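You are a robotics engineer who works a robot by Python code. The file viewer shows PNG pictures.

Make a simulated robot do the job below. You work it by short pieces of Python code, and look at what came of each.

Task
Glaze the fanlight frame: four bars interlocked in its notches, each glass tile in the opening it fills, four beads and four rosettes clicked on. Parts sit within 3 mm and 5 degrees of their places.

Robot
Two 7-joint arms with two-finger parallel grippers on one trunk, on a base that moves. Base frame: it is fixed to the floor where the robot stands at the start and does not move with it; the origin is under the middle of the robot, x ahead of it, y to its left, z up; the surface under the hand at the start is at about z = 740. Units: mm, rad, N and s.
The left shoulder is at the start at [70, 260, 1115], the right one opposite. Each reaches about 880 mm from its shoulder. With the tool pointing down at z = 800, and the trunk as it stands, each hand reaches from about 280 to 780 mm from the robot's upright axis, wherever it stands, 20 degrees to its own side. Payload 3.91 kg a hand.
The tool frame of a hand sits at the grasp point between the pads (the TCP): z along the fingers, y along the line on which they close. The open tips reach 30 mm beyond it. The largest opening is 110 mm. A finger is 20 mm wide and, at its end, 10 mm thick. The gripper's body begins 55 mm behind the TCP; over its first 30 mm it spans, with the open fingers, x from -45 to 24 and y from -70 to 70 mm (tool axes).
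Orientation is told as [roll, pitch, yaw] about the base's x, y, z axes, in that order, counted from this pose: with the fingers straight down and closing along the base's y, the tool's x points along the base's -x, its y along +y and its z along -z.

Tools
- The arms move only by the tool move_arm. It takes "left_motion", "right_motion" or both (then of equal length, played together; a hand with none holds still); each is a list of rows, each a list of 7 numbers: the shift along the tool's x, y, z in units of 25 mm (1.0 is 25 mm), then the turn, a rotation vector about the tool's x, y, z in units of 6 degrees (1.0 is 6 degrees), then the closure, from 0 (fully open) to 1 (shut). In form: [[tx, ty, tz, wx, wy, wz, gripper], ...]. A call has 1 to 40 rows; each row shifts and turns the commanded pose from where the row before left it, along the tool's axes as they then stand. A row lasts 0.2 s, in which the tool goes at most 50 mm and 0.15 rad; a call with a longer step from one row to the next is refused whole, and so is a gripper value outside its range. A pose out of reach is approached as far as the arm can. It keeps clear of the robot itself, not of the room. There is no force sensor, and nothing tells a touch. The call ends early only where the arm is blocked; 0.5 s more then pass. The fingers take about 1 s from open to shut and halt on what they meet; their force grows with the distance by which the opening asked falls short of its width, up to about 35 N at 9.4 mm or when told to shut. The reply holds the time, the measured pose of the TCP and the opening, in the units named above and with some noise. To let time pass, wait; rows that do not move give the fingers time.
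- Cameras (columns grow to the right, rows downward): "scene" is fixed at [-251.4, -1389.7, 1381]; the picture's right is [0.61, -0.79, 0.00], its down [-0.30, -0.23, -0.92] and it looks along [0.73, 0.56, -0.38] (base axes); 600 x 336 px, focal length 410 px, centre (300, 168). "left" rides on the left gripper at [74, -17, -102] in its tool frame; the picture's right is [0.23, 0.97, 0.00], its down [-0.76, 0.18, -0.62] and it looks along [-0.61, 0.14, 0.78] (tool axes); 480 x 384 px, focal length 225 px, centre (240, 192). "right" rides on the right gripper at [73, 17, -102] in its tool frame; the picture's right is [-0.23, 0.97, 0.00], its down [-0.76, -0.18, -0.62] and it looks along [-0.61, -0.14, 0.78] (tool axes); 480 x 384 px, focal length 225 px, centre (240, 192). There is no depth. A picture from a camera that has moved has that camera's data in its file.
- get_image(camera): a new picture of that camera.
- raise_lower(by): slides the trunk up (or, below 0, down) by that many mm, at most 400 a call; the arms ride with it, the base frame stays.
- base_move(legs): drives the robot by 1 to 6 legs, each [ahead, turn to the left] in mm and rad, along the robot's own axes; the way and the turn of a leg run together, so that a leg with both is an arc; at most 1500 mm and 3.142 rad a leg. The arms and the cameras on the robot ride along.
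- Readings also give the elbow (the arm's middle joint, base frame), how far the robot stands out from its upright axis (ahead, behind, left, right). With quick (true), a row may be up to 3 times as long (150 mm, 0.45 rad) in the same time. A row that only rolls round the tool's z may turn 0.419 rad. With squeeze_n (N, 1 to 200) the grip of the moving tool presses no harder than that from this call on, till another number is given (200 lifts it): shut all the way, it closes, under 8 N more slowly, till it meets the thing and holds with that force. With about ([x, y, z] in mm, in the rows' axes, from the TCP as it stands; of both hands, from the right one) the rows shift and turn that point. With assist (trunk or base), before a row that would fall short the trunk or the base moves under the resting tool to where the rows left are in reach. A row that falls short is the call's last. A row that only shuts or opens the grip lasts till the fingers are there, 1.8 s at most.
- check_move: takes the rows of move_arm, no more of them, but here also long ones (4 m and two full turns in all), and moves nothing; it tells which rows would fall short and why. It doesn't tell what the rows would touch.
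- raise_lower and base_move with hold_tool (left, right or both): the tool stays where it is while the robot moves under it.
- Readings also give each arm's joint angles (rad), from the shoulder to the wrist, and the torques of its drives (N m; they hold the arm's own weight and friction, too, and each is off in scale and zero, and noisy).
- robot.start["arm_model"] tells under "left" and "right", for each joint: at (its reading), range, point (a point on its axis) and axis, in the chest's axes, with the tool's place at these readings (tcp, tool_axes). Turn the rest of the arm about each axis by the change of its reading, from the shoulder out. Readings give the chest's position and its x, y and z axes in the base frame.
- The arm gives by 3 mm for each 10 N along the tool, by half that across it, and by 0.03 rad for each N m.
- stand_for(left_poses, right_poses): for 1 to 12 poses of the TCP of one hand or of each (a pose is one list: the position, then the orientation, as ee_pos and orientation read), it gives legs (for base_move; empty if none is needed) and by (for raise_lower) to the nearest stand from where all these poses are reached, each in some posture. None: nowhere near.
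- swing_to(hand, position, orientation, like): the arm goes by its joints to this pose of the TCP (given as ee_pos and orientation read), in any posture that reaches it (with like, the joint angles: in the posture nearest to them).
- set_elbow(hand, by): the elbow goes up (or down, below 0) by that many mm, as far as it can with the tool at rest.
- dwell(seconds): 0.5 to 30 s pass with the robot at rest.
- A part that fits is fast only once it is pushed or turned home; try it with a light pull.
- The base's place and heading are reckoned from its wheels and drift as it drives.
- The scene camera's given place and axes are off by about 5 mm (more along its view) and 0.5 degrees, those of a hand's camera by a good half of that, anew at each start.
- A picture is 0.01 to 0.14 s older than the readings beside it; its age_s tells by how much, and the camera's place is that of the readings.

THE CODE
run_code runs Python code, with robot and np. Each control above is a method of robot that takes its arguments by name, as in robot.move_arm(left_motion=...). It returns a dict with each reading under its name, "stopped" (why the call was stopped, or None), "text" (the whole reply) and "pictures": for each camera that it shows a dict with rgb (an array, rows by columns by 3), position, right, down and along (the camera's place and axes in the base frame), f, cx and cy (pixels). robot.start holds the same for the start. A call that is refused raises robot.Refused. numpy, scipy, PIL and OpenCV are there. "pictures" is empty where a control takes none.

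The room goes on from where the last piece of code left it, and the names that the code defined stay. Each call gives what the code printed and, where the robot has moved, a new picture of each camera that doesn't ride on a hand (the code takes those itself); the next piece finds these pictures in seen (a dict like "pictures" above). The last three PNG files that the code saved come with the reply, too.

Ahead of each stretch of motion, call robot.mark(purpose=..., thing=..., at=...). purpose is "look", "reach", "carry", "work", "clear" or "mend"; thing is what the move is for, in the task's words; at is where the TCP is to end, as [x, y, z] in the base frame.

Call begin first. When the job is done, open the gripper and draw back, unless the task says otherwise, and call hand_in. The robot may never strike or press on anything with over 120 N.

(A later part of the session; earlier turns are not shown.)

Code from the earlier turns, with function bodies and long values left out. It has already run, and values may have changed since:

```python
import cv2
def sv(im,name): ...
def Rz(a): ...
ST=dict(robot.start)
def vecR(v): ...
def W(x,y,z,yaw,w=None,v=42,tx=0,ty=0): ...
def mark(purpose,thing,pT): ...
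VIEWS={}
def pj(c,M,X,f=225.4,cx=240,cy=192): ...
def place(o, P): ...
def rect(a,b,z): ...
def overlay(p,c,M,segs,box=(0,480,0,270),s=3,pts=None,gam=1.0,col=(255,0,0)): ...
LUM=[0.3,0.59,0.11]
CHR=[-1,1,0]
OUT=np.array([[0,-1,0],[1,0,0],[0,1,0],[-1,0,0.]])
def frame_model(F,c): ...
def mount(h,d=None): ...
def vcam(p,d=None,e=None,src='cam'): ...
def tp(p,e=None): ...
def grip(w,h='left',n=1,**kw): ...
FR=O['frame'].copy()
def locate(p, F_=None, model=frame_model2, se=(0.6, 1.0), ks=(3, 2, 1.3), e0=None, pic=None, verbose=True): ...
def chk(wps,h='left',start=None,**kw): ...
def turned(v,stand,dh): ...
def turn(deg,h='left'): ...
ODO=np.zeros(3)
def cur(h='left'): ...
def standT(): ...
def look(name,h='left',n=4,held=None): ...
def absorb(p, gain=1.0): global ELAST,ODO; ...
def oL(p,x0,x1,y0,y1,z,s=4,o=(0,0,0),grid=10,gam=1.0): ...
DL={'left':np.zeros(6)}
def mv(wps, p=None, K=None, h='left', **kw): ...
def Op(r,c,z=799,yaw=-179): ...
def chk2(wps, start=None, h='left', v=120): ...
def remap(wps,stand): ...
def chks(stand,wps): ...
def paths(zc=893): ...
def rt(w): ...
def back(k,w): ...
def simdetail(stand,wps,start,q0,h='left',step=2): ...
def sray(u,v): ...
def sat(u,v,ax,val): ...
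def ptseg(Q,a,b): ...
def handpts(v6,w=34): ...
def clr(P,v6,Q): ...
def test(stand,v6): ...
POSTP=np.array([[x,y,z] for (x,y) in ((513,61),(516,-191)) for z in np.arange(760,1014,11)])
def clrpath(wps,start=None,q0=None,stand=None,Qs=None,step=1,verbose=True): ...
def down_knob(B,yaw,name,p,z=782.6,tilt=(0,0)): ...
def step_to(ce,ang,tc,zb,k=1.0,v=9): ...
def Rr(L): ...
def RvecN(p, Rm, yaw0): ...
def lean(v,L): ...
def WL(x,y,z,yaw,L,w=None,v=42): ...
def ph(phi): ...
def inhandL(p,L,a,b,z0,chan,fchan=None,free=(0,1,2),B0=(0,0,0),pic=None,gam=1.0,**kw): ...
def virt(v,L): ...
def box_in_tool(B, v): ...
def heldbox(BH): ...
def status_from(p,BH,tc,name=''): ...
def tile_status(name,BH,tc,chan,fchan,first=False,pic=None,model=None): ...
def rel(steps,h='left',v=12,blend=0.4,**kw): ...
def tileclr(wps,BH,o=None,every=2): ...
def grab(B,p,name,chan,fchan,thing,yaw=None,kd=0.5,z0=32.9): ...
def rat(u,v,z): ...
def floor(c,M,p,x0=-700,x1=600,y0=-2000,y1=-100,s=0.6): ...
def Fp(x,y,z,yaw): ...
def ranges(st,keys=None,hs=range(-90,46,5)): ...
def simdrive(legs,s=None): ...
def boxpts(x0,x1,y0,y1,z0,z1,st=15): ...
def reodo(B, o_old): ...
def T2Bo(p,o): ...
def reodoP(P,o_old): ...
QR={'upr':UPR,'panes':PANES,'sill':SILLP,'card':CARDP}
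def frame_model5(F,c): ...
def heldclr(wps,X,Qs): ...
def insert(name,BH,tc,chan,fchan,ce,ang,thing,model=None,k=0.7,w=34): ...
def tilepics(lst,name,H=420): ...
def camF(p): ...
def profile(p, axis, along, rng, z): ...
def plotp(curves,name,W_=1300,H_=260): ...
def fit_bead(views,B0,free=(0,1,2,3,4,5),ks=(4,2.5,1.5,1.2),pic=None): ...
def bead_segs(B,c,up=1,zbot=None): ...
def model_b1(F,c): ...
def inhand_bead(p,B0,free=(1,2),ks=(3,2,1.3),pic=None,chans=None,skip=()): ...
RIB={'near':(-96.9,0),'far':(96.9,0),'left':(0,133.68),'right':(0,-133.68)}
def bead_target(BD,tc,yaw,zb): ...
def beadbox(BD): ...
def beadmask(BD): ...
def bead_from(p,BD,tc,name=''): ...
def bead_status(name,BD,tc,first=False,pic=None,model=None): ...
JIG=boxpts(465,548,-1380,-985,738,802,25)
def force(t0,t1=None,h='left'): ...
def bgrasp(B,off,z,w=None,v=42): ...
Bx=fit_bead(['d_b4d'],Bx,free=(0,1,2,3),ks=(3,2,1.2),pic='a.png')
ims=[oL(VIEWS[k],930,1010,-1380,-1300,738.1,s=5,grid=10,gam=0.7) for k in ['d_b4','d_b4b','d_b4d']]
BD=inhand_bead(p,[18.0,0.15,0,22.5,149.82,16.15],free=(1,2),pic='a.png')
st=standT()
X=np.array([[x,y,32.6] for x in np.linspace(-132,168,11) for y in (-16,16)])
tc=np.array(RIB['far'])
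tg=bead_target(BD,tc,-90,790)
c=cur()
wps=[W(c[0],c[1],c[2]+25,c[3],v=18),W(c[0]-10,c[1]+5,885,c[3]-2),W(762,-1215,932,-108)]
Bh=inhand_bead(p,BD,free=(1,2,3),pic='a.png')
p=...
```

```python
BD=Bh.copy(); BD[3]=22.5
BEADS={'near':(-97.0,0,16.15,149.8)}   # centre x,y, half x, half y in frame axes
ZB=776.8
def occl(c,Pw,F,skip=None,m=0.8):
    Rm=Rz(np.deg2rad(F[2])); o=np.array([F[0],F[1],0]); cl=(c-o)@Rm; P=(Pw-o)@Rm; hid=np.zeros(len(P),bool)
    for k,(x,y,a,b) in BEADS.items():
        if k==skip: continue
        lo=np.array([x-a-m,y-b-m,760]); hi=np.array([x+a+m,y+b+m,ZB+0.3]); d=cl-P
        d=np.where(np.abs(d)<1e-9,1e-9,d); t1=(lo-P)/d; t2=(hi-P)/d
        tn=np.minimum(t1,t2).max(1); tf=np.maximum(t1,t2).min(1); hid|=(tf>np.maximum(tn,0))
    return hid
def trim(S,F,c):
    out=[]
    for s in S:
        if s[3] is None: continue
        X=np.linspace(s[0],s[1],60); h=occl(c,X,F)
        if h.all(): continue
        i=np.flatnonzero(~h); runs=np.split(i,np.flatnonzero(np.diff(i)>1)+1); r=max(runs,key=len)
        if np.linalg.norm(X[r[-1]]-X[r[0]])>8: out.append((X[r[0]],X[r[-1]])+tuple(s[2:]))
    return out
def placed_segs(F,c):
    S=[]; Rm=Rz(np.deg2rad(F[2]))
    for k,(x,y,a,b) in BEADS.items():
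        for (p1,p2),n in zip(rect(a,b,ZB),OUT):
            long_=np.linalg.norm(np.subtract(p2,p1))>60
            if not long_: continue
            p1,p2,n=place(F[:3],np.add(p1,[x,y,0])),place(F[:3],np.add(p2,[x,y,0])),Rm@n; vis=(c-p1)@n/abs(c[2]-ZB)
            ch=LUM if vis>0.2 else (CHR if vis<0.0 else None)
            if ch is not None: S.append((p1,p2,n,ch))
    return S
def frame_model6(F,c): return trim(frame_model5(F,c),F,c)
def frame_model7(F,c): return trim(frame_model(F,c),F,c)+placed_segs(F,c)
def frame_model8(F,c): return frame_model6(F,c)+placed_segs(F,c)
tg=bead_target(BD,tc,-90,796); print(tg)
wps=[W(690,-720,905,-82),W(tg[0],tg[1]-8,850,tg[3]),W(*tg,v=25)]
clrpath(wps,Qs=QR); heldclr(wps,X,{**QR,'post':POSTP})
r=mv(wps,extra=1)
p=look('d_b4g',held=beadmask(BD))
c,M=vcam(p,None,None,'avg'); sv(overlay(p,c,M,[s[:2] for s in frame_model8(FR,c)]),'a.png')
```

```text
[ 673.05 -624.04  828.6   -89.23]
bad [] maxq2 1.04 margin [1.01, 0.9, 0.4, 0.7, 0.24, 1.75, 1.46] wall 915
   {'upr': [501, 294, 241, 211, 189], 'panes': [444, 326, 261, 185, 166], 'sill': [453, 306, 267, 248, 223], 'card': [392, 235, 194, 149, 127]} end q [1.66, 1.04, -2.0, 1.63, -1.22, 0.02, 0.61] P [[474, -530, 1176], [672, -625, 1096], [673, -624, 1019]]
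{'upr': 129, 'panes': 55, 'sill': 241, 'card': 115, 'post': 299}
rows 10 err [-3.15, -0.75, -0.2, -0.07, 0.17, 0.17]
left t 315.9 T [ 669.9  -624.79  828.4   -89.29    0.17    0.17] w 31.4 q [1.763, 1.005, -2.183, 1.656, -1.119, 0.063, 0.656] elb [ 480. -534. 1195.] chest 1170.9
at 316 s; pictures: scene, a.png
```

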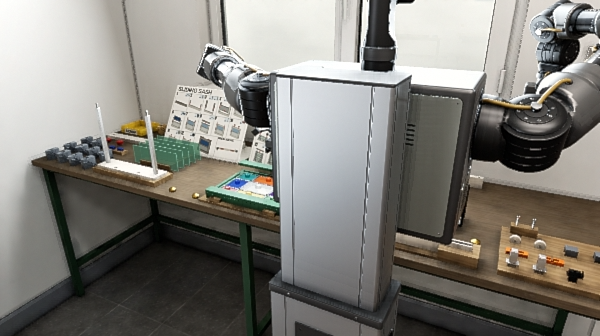

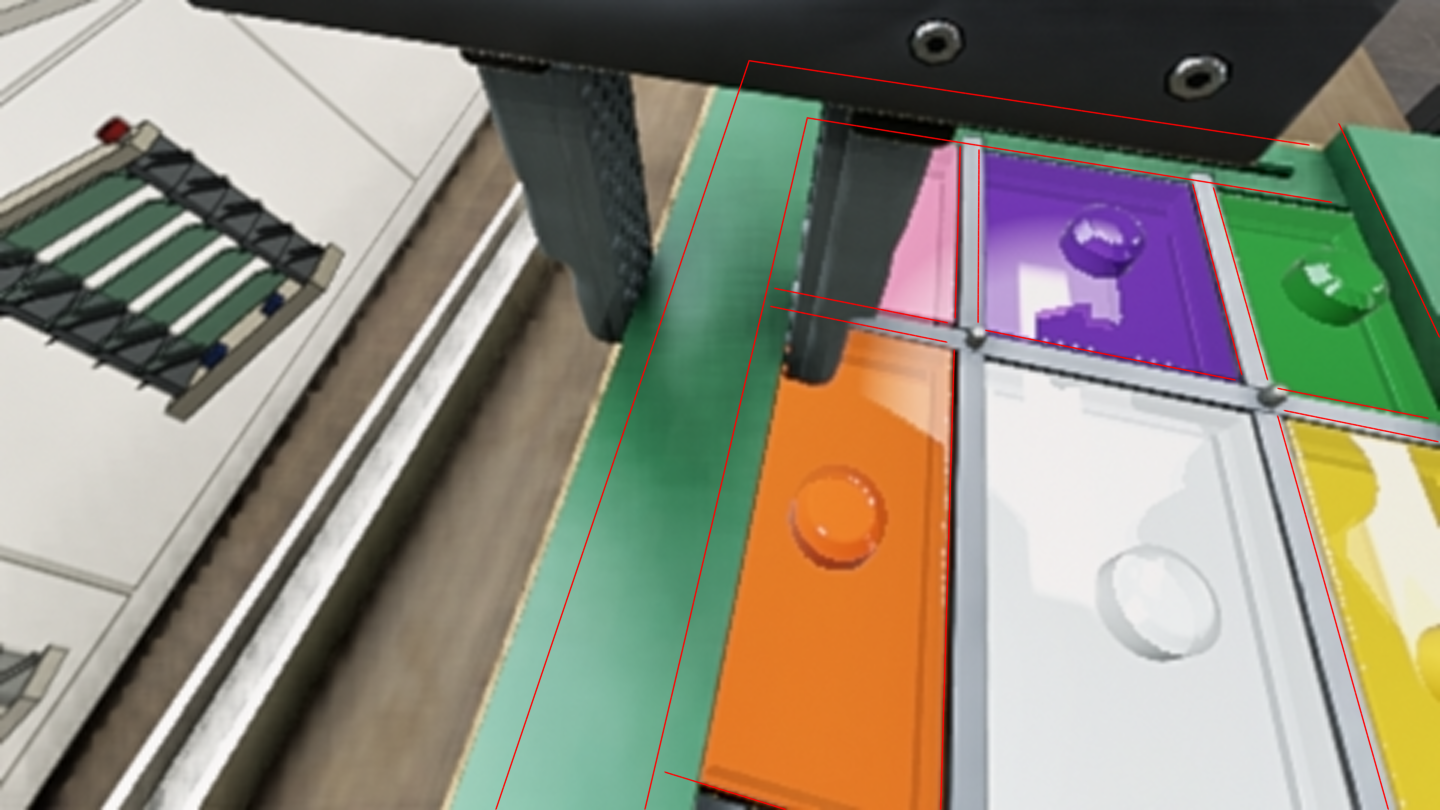

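```python
def bead_status(name,BD,tc,first=False,pic=None,model=None,p=None):
    p=look(name,held=beadmask(BD)) if p is None else p; model=frame_model8 if model is None else model
    if first: locate(p,se=(6,6,0.9,1.2,1.2,10),ks=(3,2.5,1.5),model=model,pic=pic)
    else: locate(p,se=(1.5,1.5,0.9,2,2,3),ks=(2.5,1.5),model=model,pic=pic)
    return (p,*bead_from(p,BD,tc,name))
p,ce,ang,E=bead_status('d_b4g',BD,tc,first=True,pic='a.png',p=VIEWS['d_b4g'])
inhand_bead(p,BD,free=(1,2,3))
```

```text
locate e [ 1.82 -1.06  1.06 -0.29  0.54 -4.77] sd [0.1  0.21 0.25 1.09 1.08 0.87] n 214 med|r| 0.14
d_b4g off [-1.38 -1.42] ang -0.29 z ends [797.02 798.18] sides [797.66 797.54] w 31.4
in hand [ 18.     0.45  -0.06  24.07 149.82  16.15] [(53, 0.02, 0.12), None, (72, -0.01, 0.12), None]
at 316 s; pictures: a.png
```

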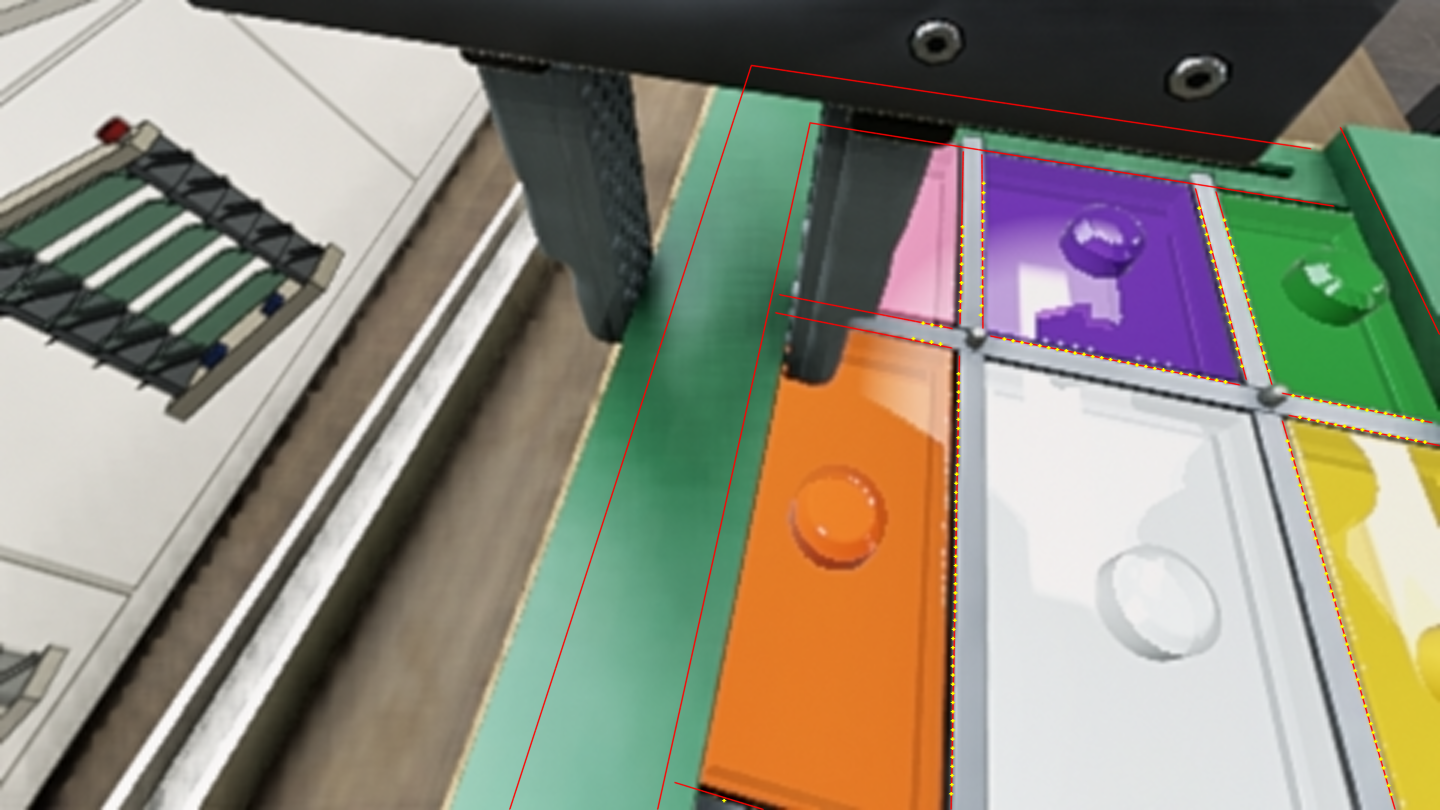

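```python
absorb(p); tc=np.array([96.6,0.])
step_to(ce,ang,tc,775.5,v=12)
p,ce,ang,E=bead_status('d_b4h',BD,tc,pic='a.png')
```

```text
rows 4 err [2.23, -0.98, 1.0, -0.17, 0.23, 0.17]
left t 317.0 T [ 675.01 -625.4   807.3   -89.45    0.23    0.17] w 31.4 q [1.705, 0.986, -2.183, 1.611, -1.073, 0.052, 0.641] elb [ 487. -541. 1184.] chest 1170.9
locate e [0.31 0.65 0.33 0.72 1.51 0.59] sd [0.09 0.15 0.24 1.81 1.35 0.84] n 157 med|r| 0.14
d_b4h off [ 2.79 -0.53] ang -0.22 z ends [775.16 776.71] sides [776.   775.86] w 31.4
at 317 s; pictures: scene, a.png
```

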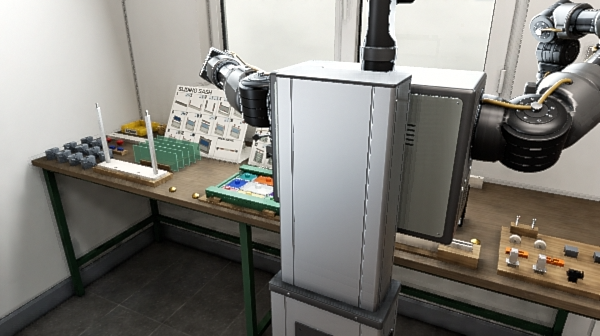

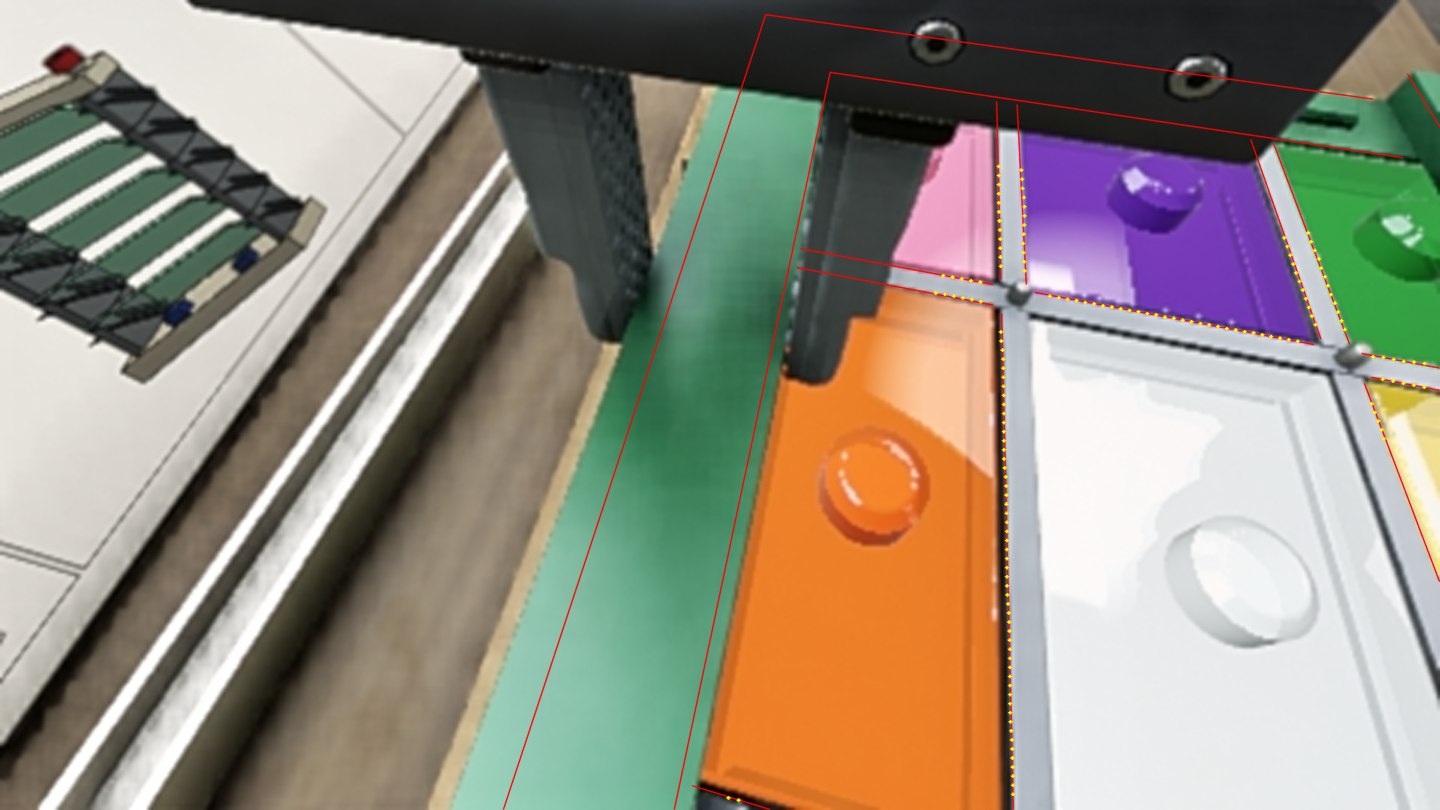

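```python
step_to(ce,ang,tc,774.0,k=0.9)
p,ce,ang,E=bead_status('d_b4i',BD,tc,pic='a.png')
```

```text
rows 3 err [0.32, 0.7, -0.57, 0.38, 0.22, 0.23]
left t 317.9 T [ 672.82 -624.26  804.8   -88.88    0.22    0.23] w 31.4 q [1.7, 0.993, -2.182, 1.616, -1.072, 0.049, 0.646] elb [ 485. -538. 1180.] chest 1170.9
locate e [-0.28 -0.26  0.35  0.74  2.36 -1.45] sd [0.09 0.15 0.24 1.83 1.37 0.84] n 156 med|r| 0.14
d_b4i off [-0.21  0.21] ang 0.25 z ends [772.62 773.99] sides [773.41 773.2 ] w 31.4
at 318 s; pictures: scene, a.png
```

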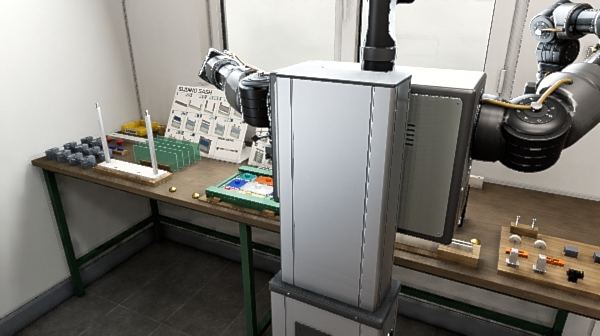

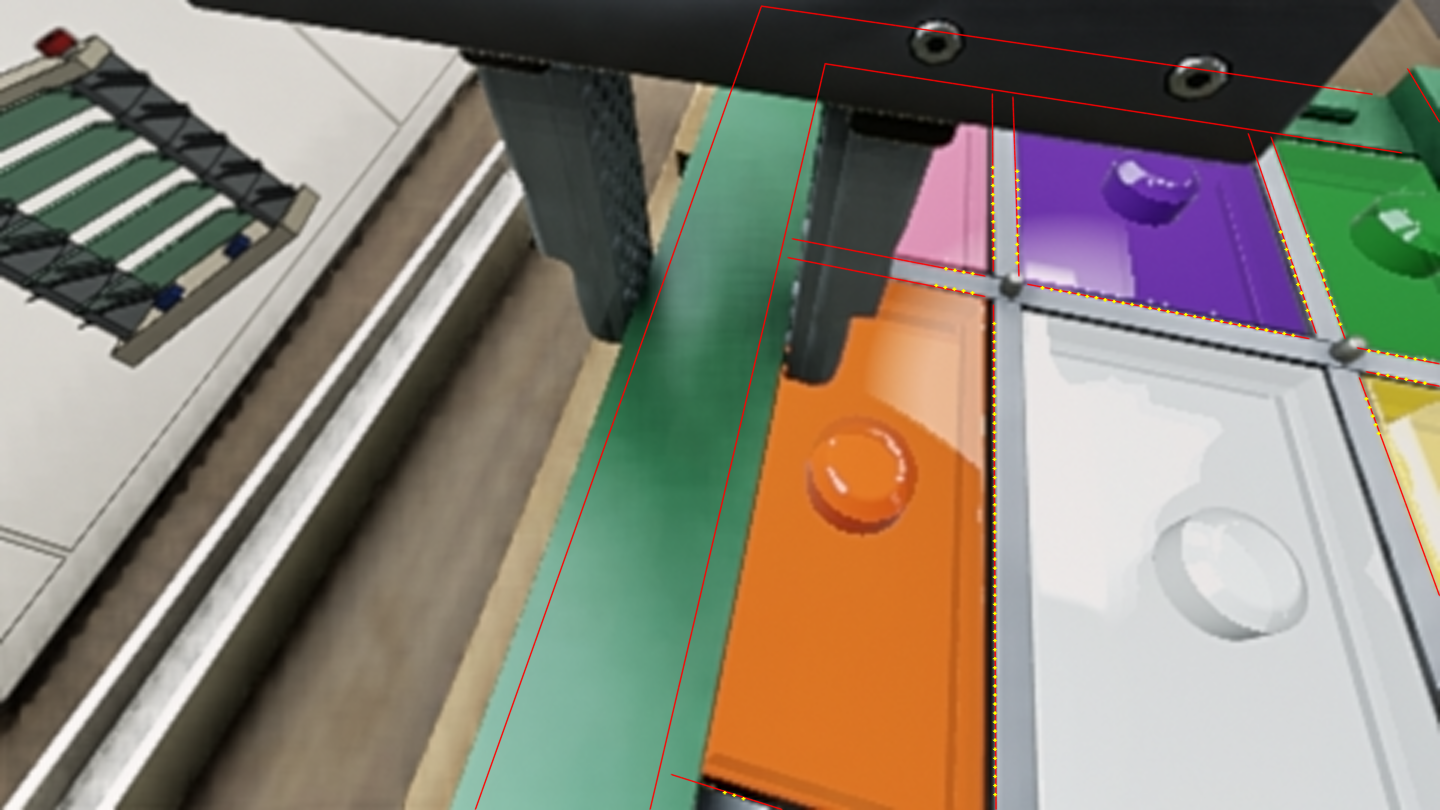

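```python
T0=np.array(ST['left_joint torques'])
rel([(0.1,-0.1,-2.5,-0.3),(0.1,-0.1,-7.0,-0.3)],v=5,extra=1); print(force(T0))
p,ce,ang,E=bead_status('d_b4j',BD,tc,pic='a.png')
```

```text
rows 4 err [-0.28, 1.07, 0.7, -0.22, 0.29, -0.05]
left t 318.7 T [ 672.63 -623.29  798.5   -89.39    0.29   -0.05] w 31.4 q [1.688, 0.995, -2.182, 1.613, -1.056, 0.037, 0.635] elb [ 485. -538. 1181.] chest 1170.9
[-1.28 -1.62 -2.46 -0.15  0.07  0.04]
locate e [-0.24  0.11  0.63  0.87  2.3  -0.93] sd [0.08 0.1  0.21 1.84 1.33 0.85] n 149 med|r| 0.15
d_b4j off [0.27 1.1 ] ang -0.24 z ends [766.57 768.36] sides [767.48 767.46] w 31.4
at 319 s; pictures: scene, a.png
```

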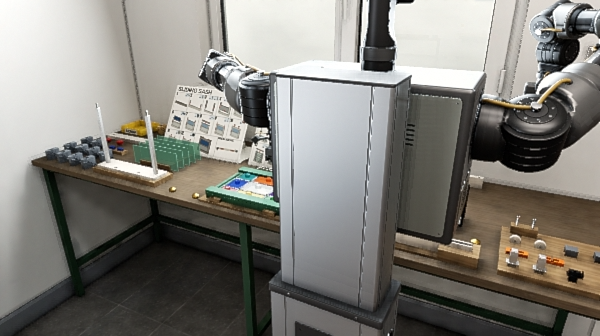

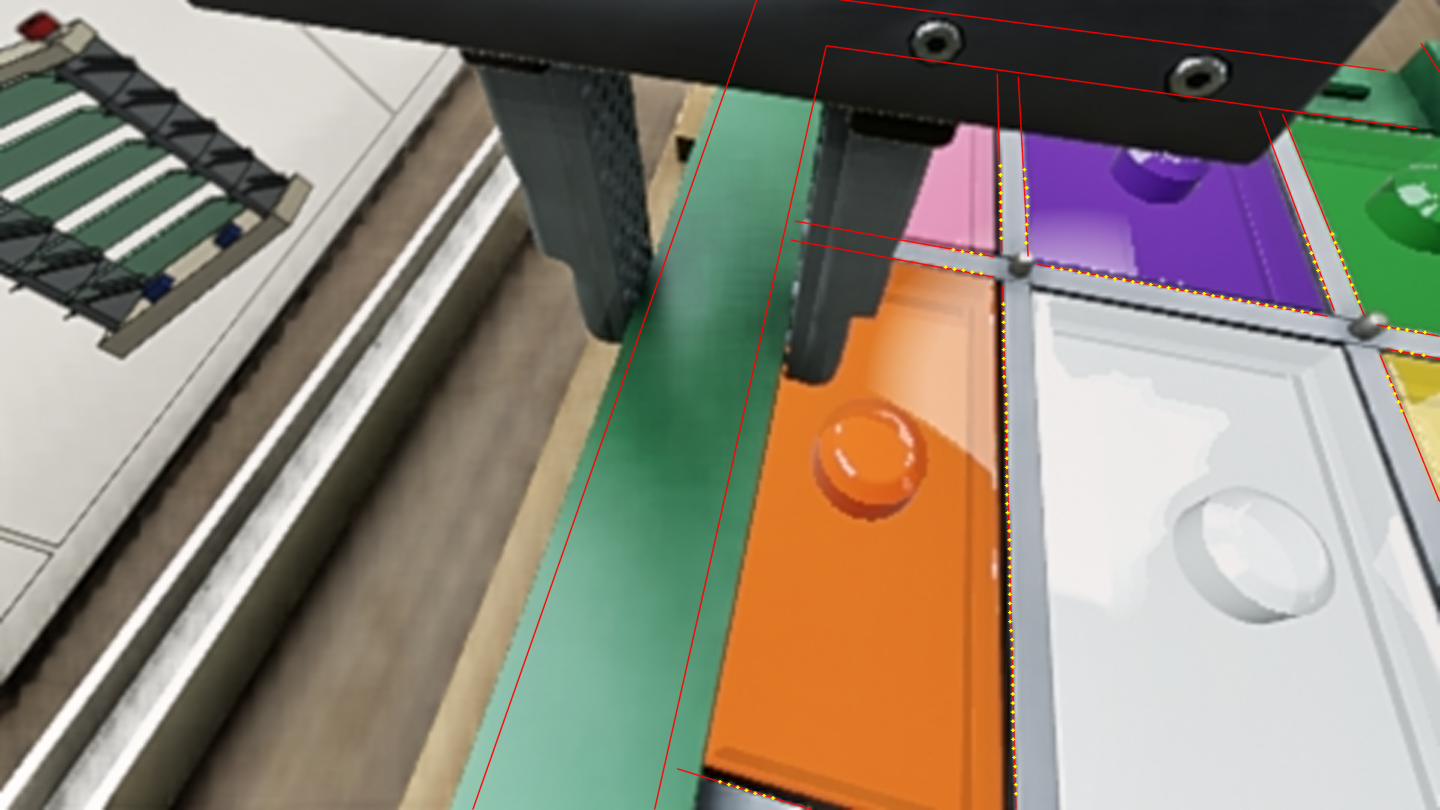

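```python
mark('work','long bead (far): press home',cur())
rel([(0,-0.3,-4.5),(0,-0.5,-9.0)],v=5,extra=1); print(force(T0))
p,ce,ang,E=bead_status('d_b4k',BD,tc)
if abs(ce[2]-767.5)<0.8:
    mark('work','long bead (far): light pull to check the click',cur())
    rel([(0,0,8),(0,0,14.3)],v=6,extra=2); print(force(T0))
    p,ce,ang,E=bead_status('d_b4l',BD,tc,pic='a.png')
```

```text
rows 4 err [-0.01, 0.5, 8.9, -0.0, 0.4, -0.05]
left t 319.6 T [ 672.63 -623.29  798.4   -89.39    0.4    -0.05] w 31.4 q [1.679, 0.99, -2.178, 1.599, -1.054, 0.042, 0.628] elb [ 488. -538. 1179.] chest 1170.5
[  0.35  -7.01 -22.27  -0.07  -0.06   0.06]
locate e [-0.21  0.08  0.74  0.76  2.35 -1.2 ] sd [0.08 0.1  0.21 1.83 1.33 0.84] n 149 med|r| 0.15
d_b4k off [0.27 1.09] ang -0.26 z ends [766.39 768.6 ] sides [767.51 767.48] w 31.4
rows 6 err [-0.12, -0.07, -14.2, 0.0, 0.4, 0.0]
left t 321.2 T [ 672.51 -623.37  798.5   -89.39    0.4     0.  ] w 31.4 q [1.686, 0.998, -2.173, 1.62, -1.063, 0.031, 0.637] elb [ 486. -538. 1181.] chest 1171.3
[-4.22 -2.38 11.4  -0.03  0.02  0.  ]
locate e [-0.11  0.11  0.71  0.79  2.5  -0.91] sd [0.08 0.1  0.21 1.84 1.34 0.84] n 149 med|r| 0.15
d_b4l off [0.28 1.08] ang -0.26 z ends [766.46 768.56] sides [767.54 767.48] w 31.4
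at 321 s; pictures: scene, a.png
```

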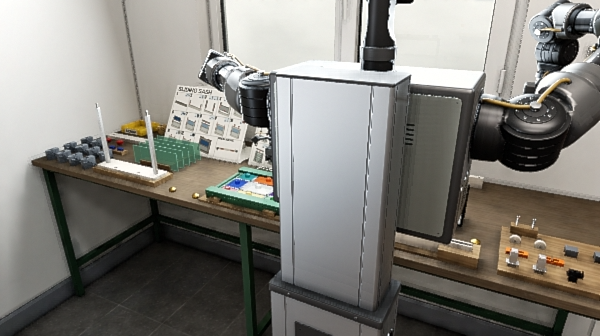

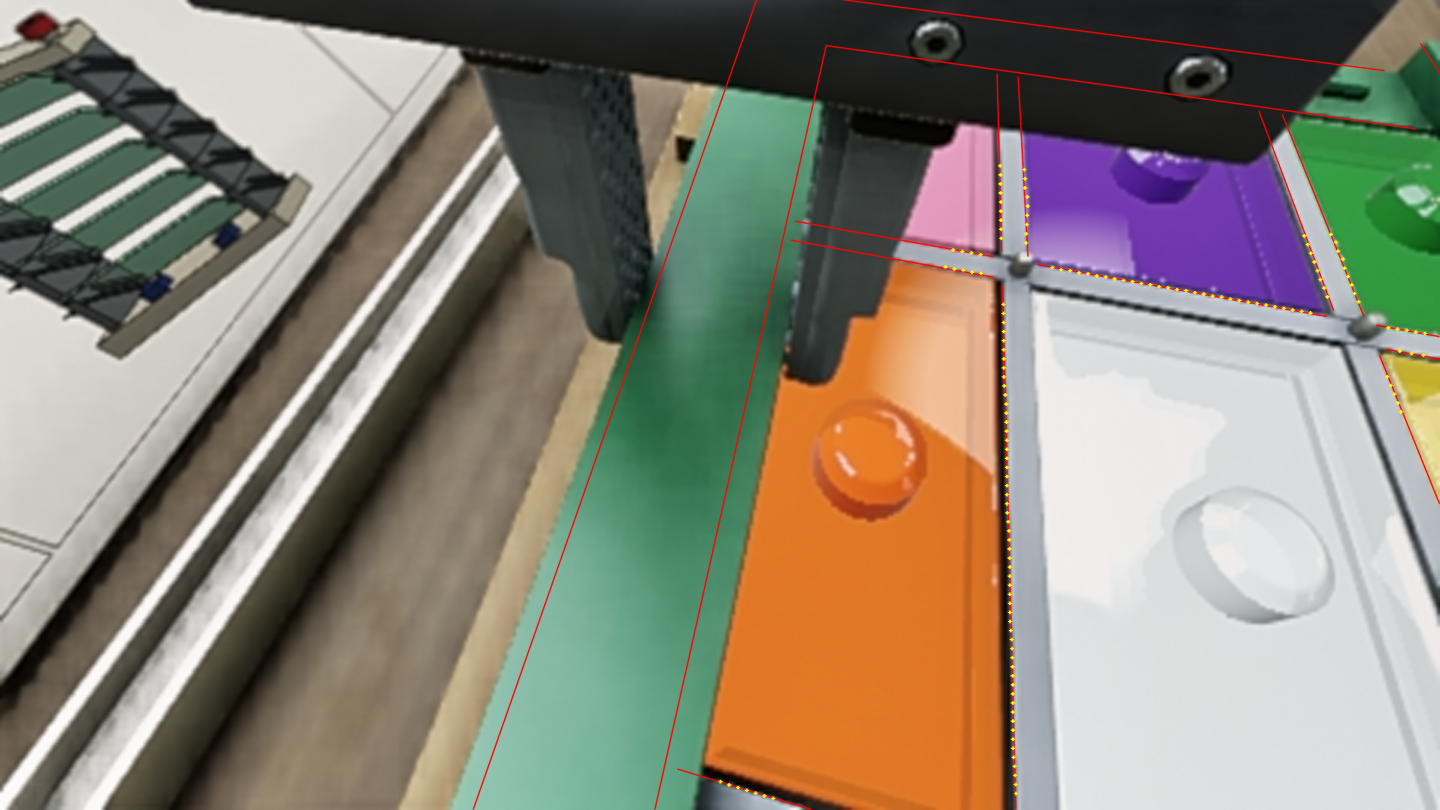

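```python
BEADS['far']=(96.9,0.3,16.15,149.8)
print(tp(VIEWS['d_b4f']),tp(VIEWS['c1']),VIEWS['c1'].get('e'),VIEWS['c1']['odo'],ODO)
ims=[oL(VIEWS[k],440,780,-1330,-940,748.2,s=2,grid=20) for k in ['d_b4','d_b4f']]
sv(np.hstack(ims),'a.png')
ims=[oL(VIEWS[k],440,780,-1330,-940,853,s=2,grid=20) for k in ['d_b4','d_b4e']]
sv(np.hstack(ims),'b.png')
sv(np.hstack([cv2.resize(np.clip(VIEWS[k]['rgb'],0,255).astype(np.uint8)[::-1,::-1],None,fx=1.6,fy=1.6,interpolation=cv2.INTER_CUBIC) for k in ['m3','c1']]),'c.png')
```

```text
Traceback (most recent call last):
  File "code223", line 2, in <module>
    print(tp(VIEWS['d_b4f']),tp(VIEWS['c1']),VIEWS['c1'].get('e'),VIEWS['c1']['odo'],ODO)
                                                                  ~~~~~~~~~~~^^^^^^^
KeyError: 'odo'
at 321 s; pictures: none, as the robot has not moved
```

```python
ims=[oL(VIEWS[k],440,780,-1330,-940,748.2,s=2,grid=20) for k in ['d_b4','d_b4f']]
sv(np.hstack(ims),'a.png')
ims=[oL(VIEWS[k],440,780,-1330,-940,853,s=2,grid=20) for k in ['d_b4','d_b4e']]
sv(np.hstack(ims),'b.png')
sv(np.hstack([cv2.resize(np.clip(VIEWS[k]['rgb'],0,255).astype(np.uint8)[::-1,::-1],None,fx=1.6,fy=1.6,interpolation=cv2.INTER_CUBIC) for k in ['m3','c1']]),'c.png')
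print(tp(VIEWS['c1']))
```

```text
[ 690.08 -971.33  943.45 -180.18   -0.21   -0.04]
at 321 s; pictures: a.png, b.png, c.png
```

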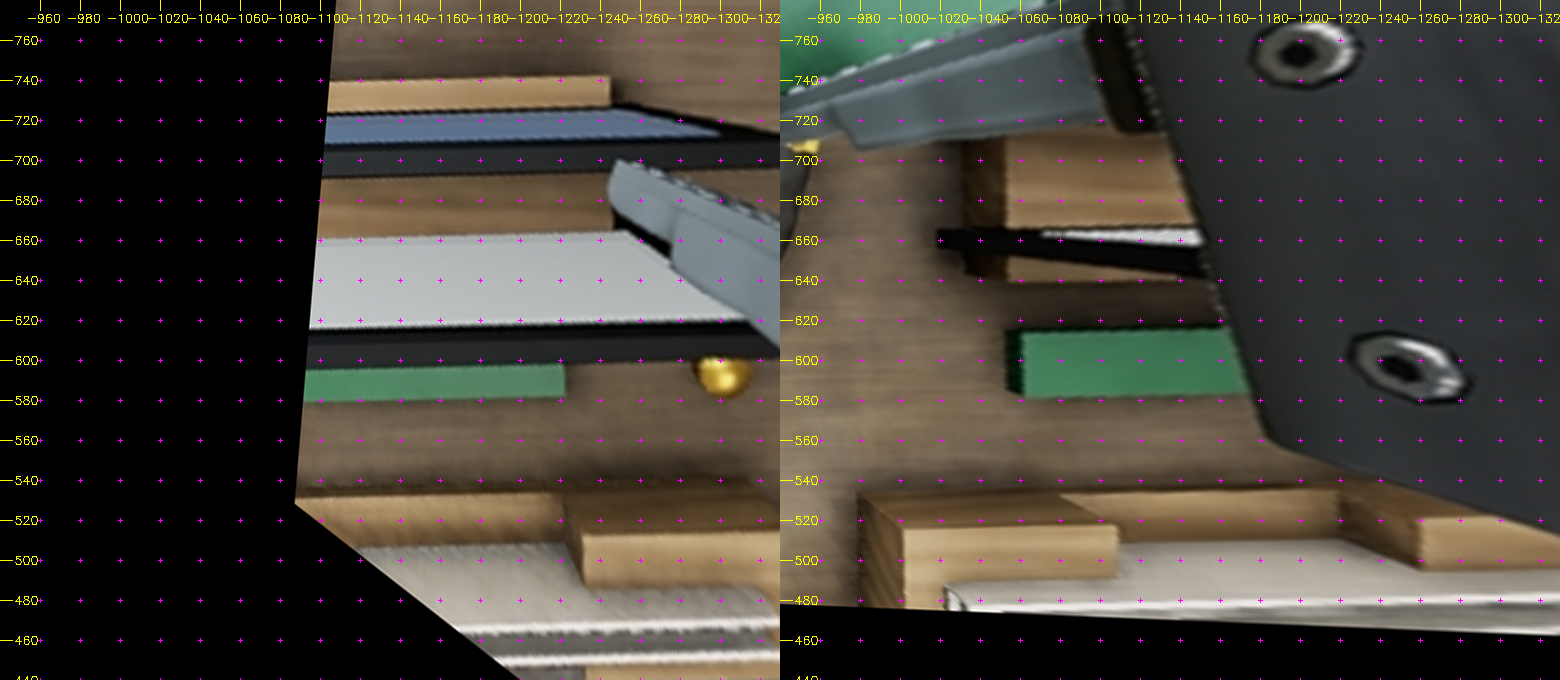

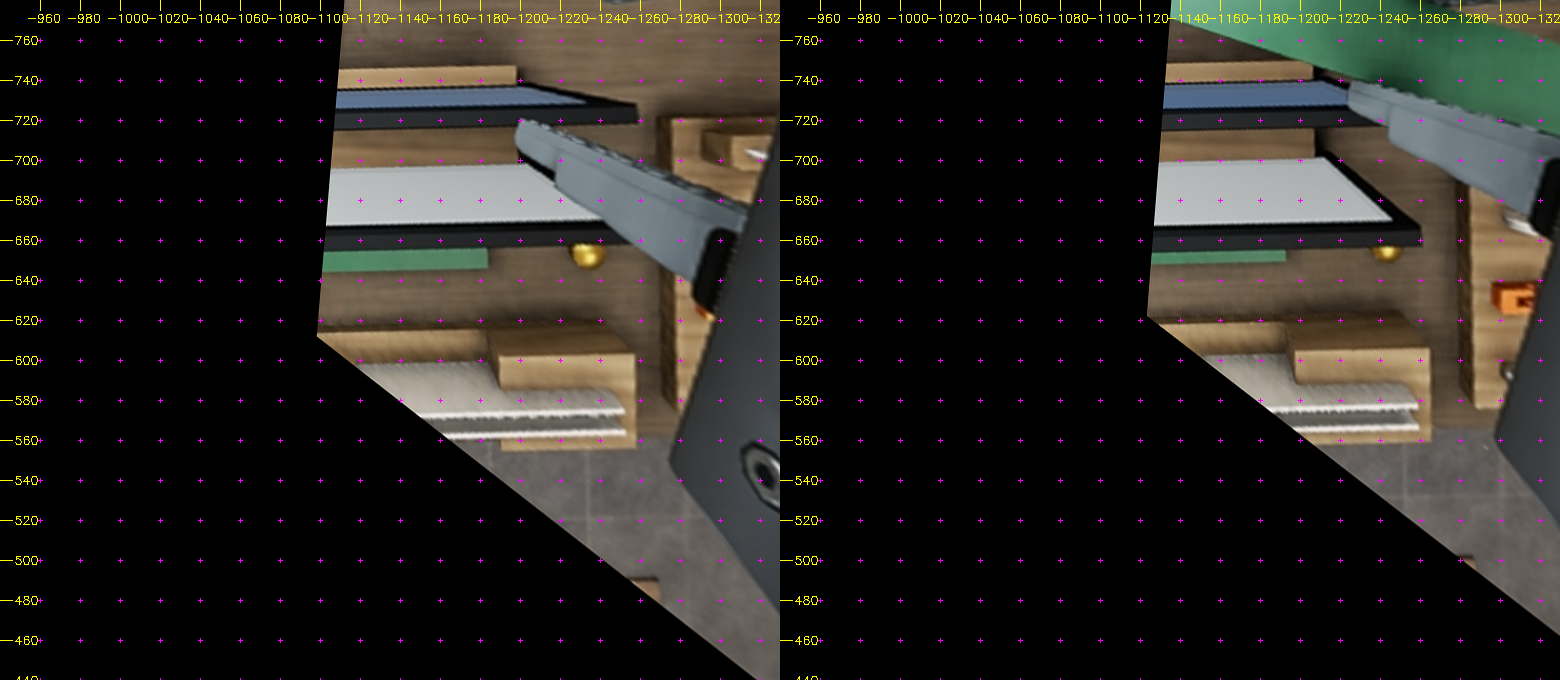

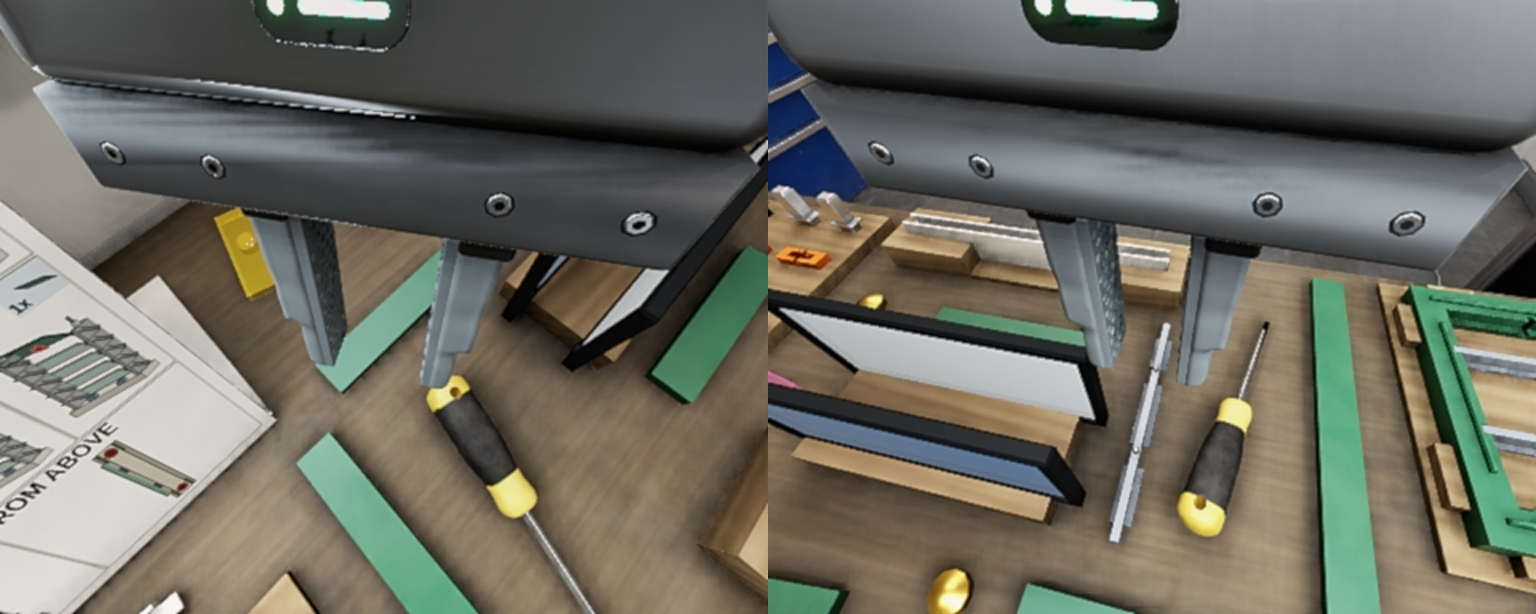

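```python
c,M=mount('left'); p=VIEWS['d_b4l']
def rayT(u,v): return M@[(u-p['cx'])/p['f'],(v-p['cy'])/p['f'],1]
for (u,v) in [(63.3,216),(416.7,268.3)]:
    r=rayT(u,v); print([ (c+r*(z-c[2])/r[2]).round(1).tolist() for z in (-55,-57,-60)])
im=np.clip(VIEWS['d_b4e']['rgb'],0,255).astype(np.uint8); im=cv2.resize(im,None,fx=3,fy=3,interpolation=cv2.INTER_CUBIC)
def dr(P,col):
    uv=pj(c,M,np.array(P,float),p['f'],p['cx'],p['cy'])*3; cv2.polylines(im,[uv.round().astype(np.int32)],False,col,1,cv2.LINE_AA)
dr([[24,-55,-85],[24,-55,-55],[24,55,-55],[24,55,-85]],(255,0,0))
for x in (62,66,70,74,78): dr([[x,-16,22.5],[x,16,22.5]],(255,255,0))
sv(np.ascontiguousarray(im[::-1,::-1]),'a.png')
sv(cv2.resize(np.asarray(seen['scene']['rgb']).astype(np.uint8)[20:220,180:380],None,fx=5,fy=5,interpolation=cv2.INTER_CUBIC),'b.png')
```

```text
[[22.7, -53.4, -55.0], [25.1, -51.7, -57.0], [28.7, -49.2, -60.0]]
[[23.7, 52.5, -55.0], [26.0, 49.1, -57.0], [29.6, 44.0, -60.0]]
at 321 s; pictures: a.png, b.png
```

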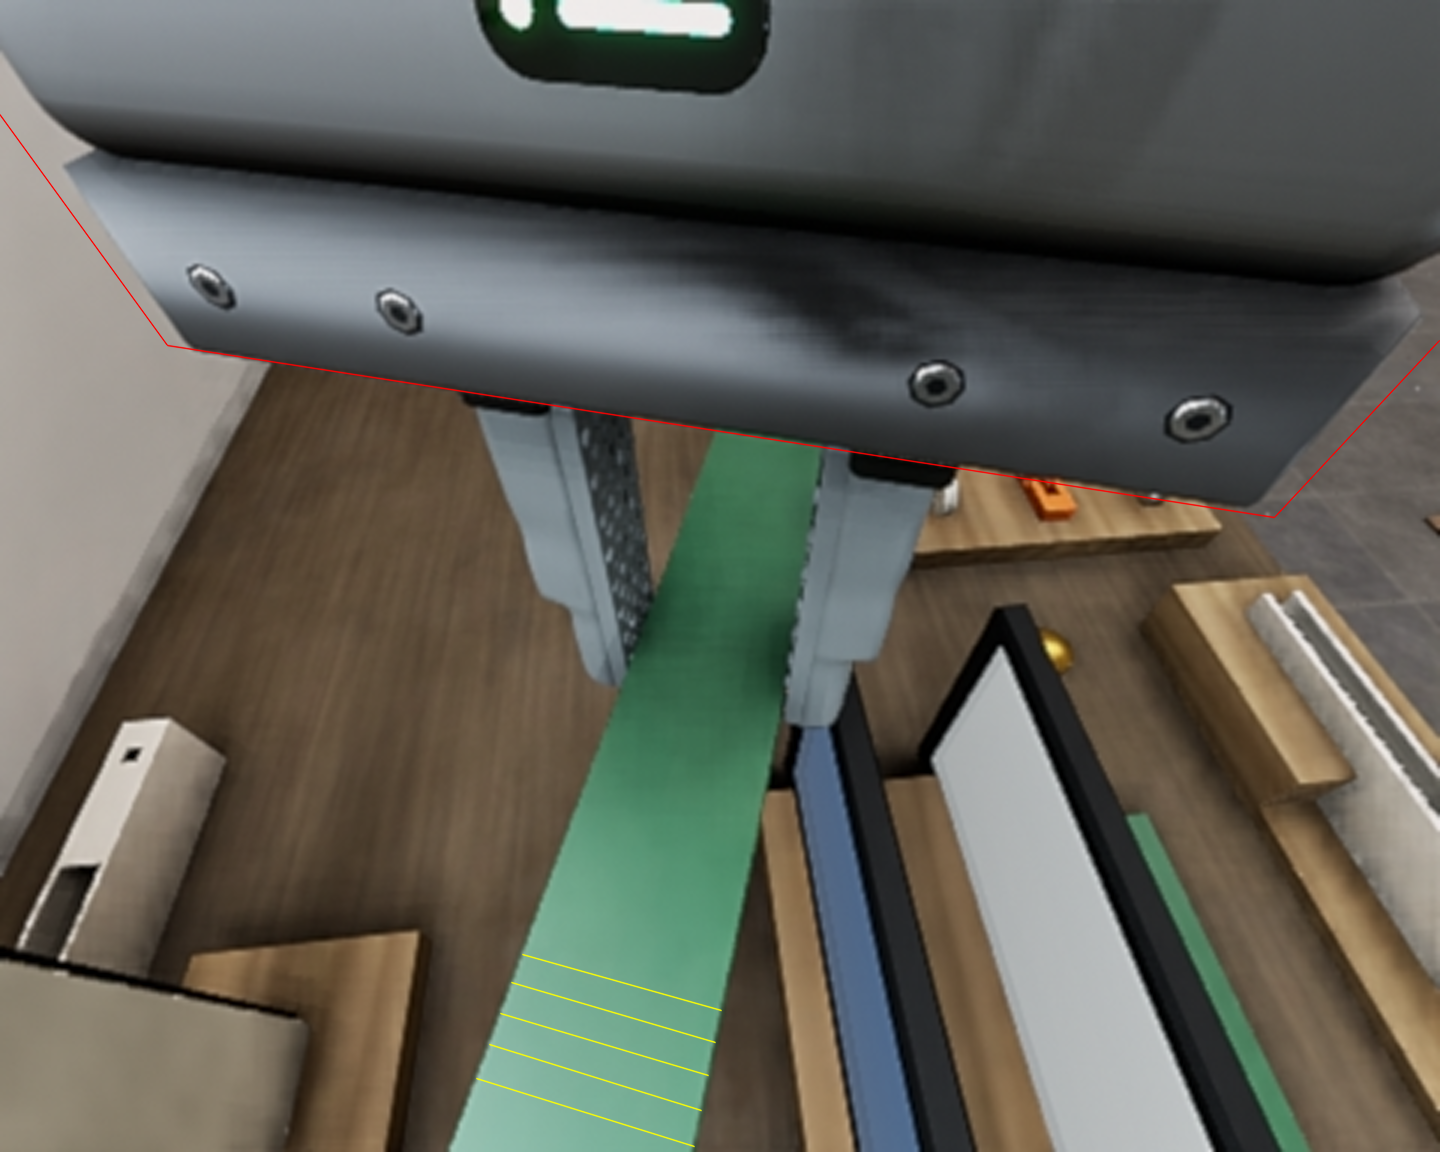

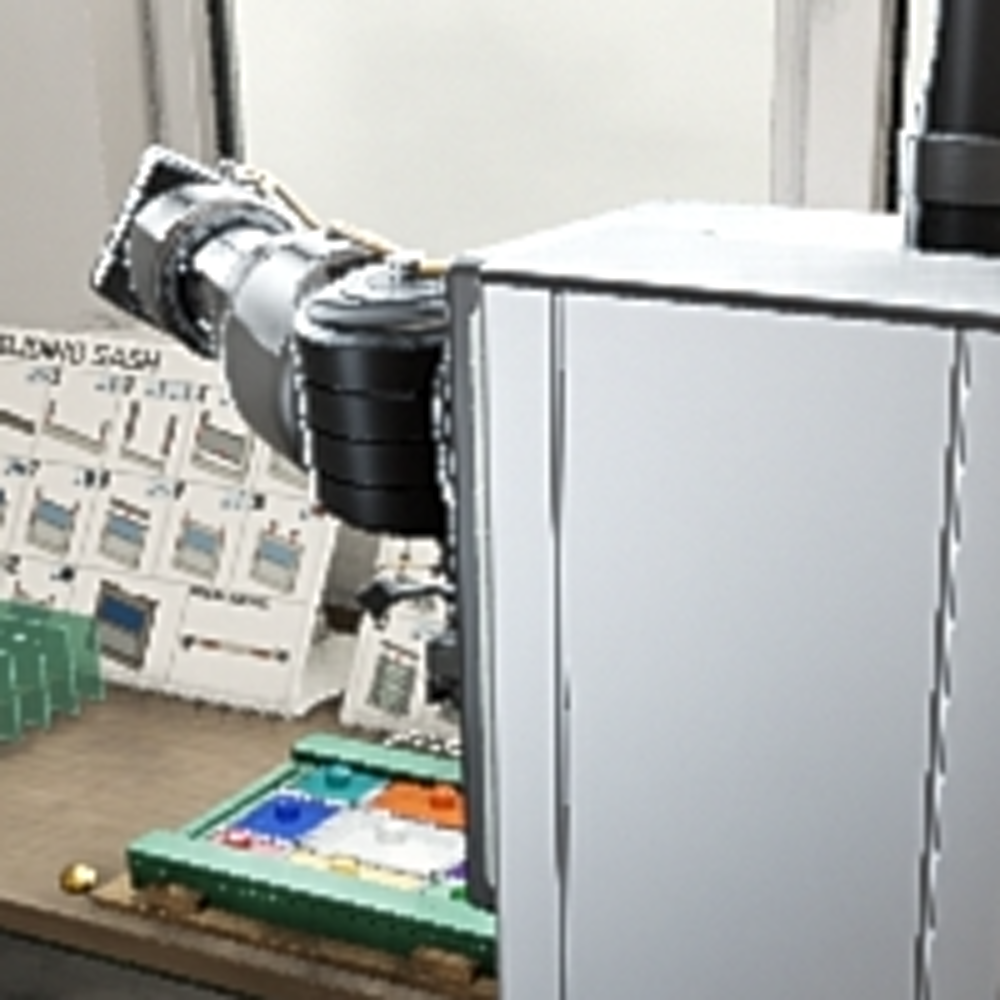

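```python
c=cur(); st=standT(); print(st)
wps=[W(c[0],c[1],c[2]+34,c[3],w=44,v=22),W(640,-720,880,-89,w=56),W(596,-950,900,-89),W(590,-1100,880,-89)]
o=clrpath(wps,Qs={**QR,'jig':JIG}); print(chk(wps))
o=clrpath([W(590,-1131,800,-89),W(590,-1131,771,-89)],start=wps[-1]['v6'],q0=o[-1][1],Qs={'panes':QR['panes'],'jig':JIG})
print(chk(wps+[W(590,-1131,800,-89),W(590,-1131,771,-89)]))
```

```text
(np.float64(180.20291142296782), np.float64(-1096.9797959243783), np.float64(-0.01722094161952803), 1171.3)
bad [] maxq2 1.04 margin [1.07, 0.35, 0.44, 0.31, 0.23, 1.91, 1.03] wall 914
   {'upr': [355, 303, 262, 252, 237], 'panes': [355, 252, 174, 85, 80], 'sill': [407, 297, 287, 295, 287], 'card': [349, 219, 179, 134, 112], 'jig': [362, 299, 221, 127, 134]} end q [1.83, -0.05, -2.01, 1.92, -1.06, 0.1, 1.97] P [[620, -893, 1256], [583, -1097, 1147], [590, -1100, 1070]]
(16, 'every row is in reach')
bad [] maxq2 -0.05 margin [1.14, 0.26, 0.53, 0.6, 0.35, 1.91, 1.03] wall 1278
   {'panes': [239, 144, 74, 22, 8], 'jig': [287, 193, 115, 27, 27]} end q [1.53, -0.14, -2.04, 1.66, -1.12, -0.08, 1.83] P [[623, -924, 1143], [596, -1132, 1038], [590, -1131, 961]]
(19, 'every row is in reach')
at 321 s; pictures: scene
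```

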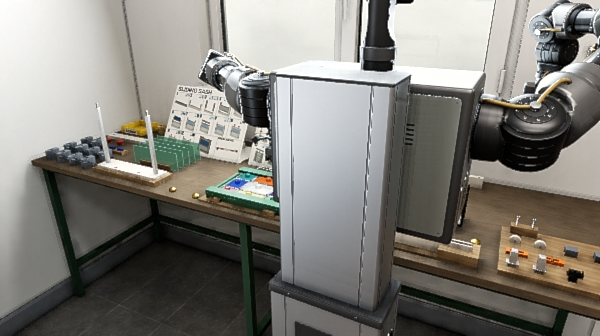

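```python
c=cur()
mark('clear','long bead (far)',np.r_[c[0],c[1],c[2]+34])
grip(44)
mark('reach','short bead (right)',np.r_[590,-1131,771])
DL['left']=np.zeros(6)
r=mv([W(c[0],c[1],c[2]+34,c[3],w=44,v=22),W(640,-720,880,-89,w=56),W(596,-950,900,-89),W(590,-1100,880,-89)],extra=1)
p=look('d_b3')
B3=fit_bead(['d_b3'],[598.5,-1141,-89,748.2,80.5,16.15],free=(0,1,2,4),ks=(6,4,2.5,1.5),pic='a.png')
sv(np.hstack([oL(p,500,700,-1290,-1020,z,s=3,grid=10) for z in (748.2,853)]),'b.png')
```

```text
left t 322.5 T [ 671.63 -624.49  803.2   -89.39    0.29    0.  ] w 43.5 q [1.695, 1.0, -2.171, 1.625, -1.072, 0.035, 0.641] elb [ 486. -539. 1185.] chest 1171.6
rows 17 err [1.0, -1.44, 3.8, 0.18, 0.11, 0.06]
left t 326.3 T [  591.   -1101.44   883.8    -88.82     0.11     0.06] w 55.6 q [1.751, -0.019, -1.873, 1.899, -1.223, 0.075, 1.939] elb [ 624. -881. 1226.] chest 1168.4
bead [  596.11 -1141.92   -89.18   748.2     80.46    16.15]
    d_b3 [(50, 0.22, 0.07), (9, -0.01, 0.05), (50, 0.22, 0.08), (13, -0.0, 0.06)]
at 326 s; pictures: scene, a.png, b.png
```

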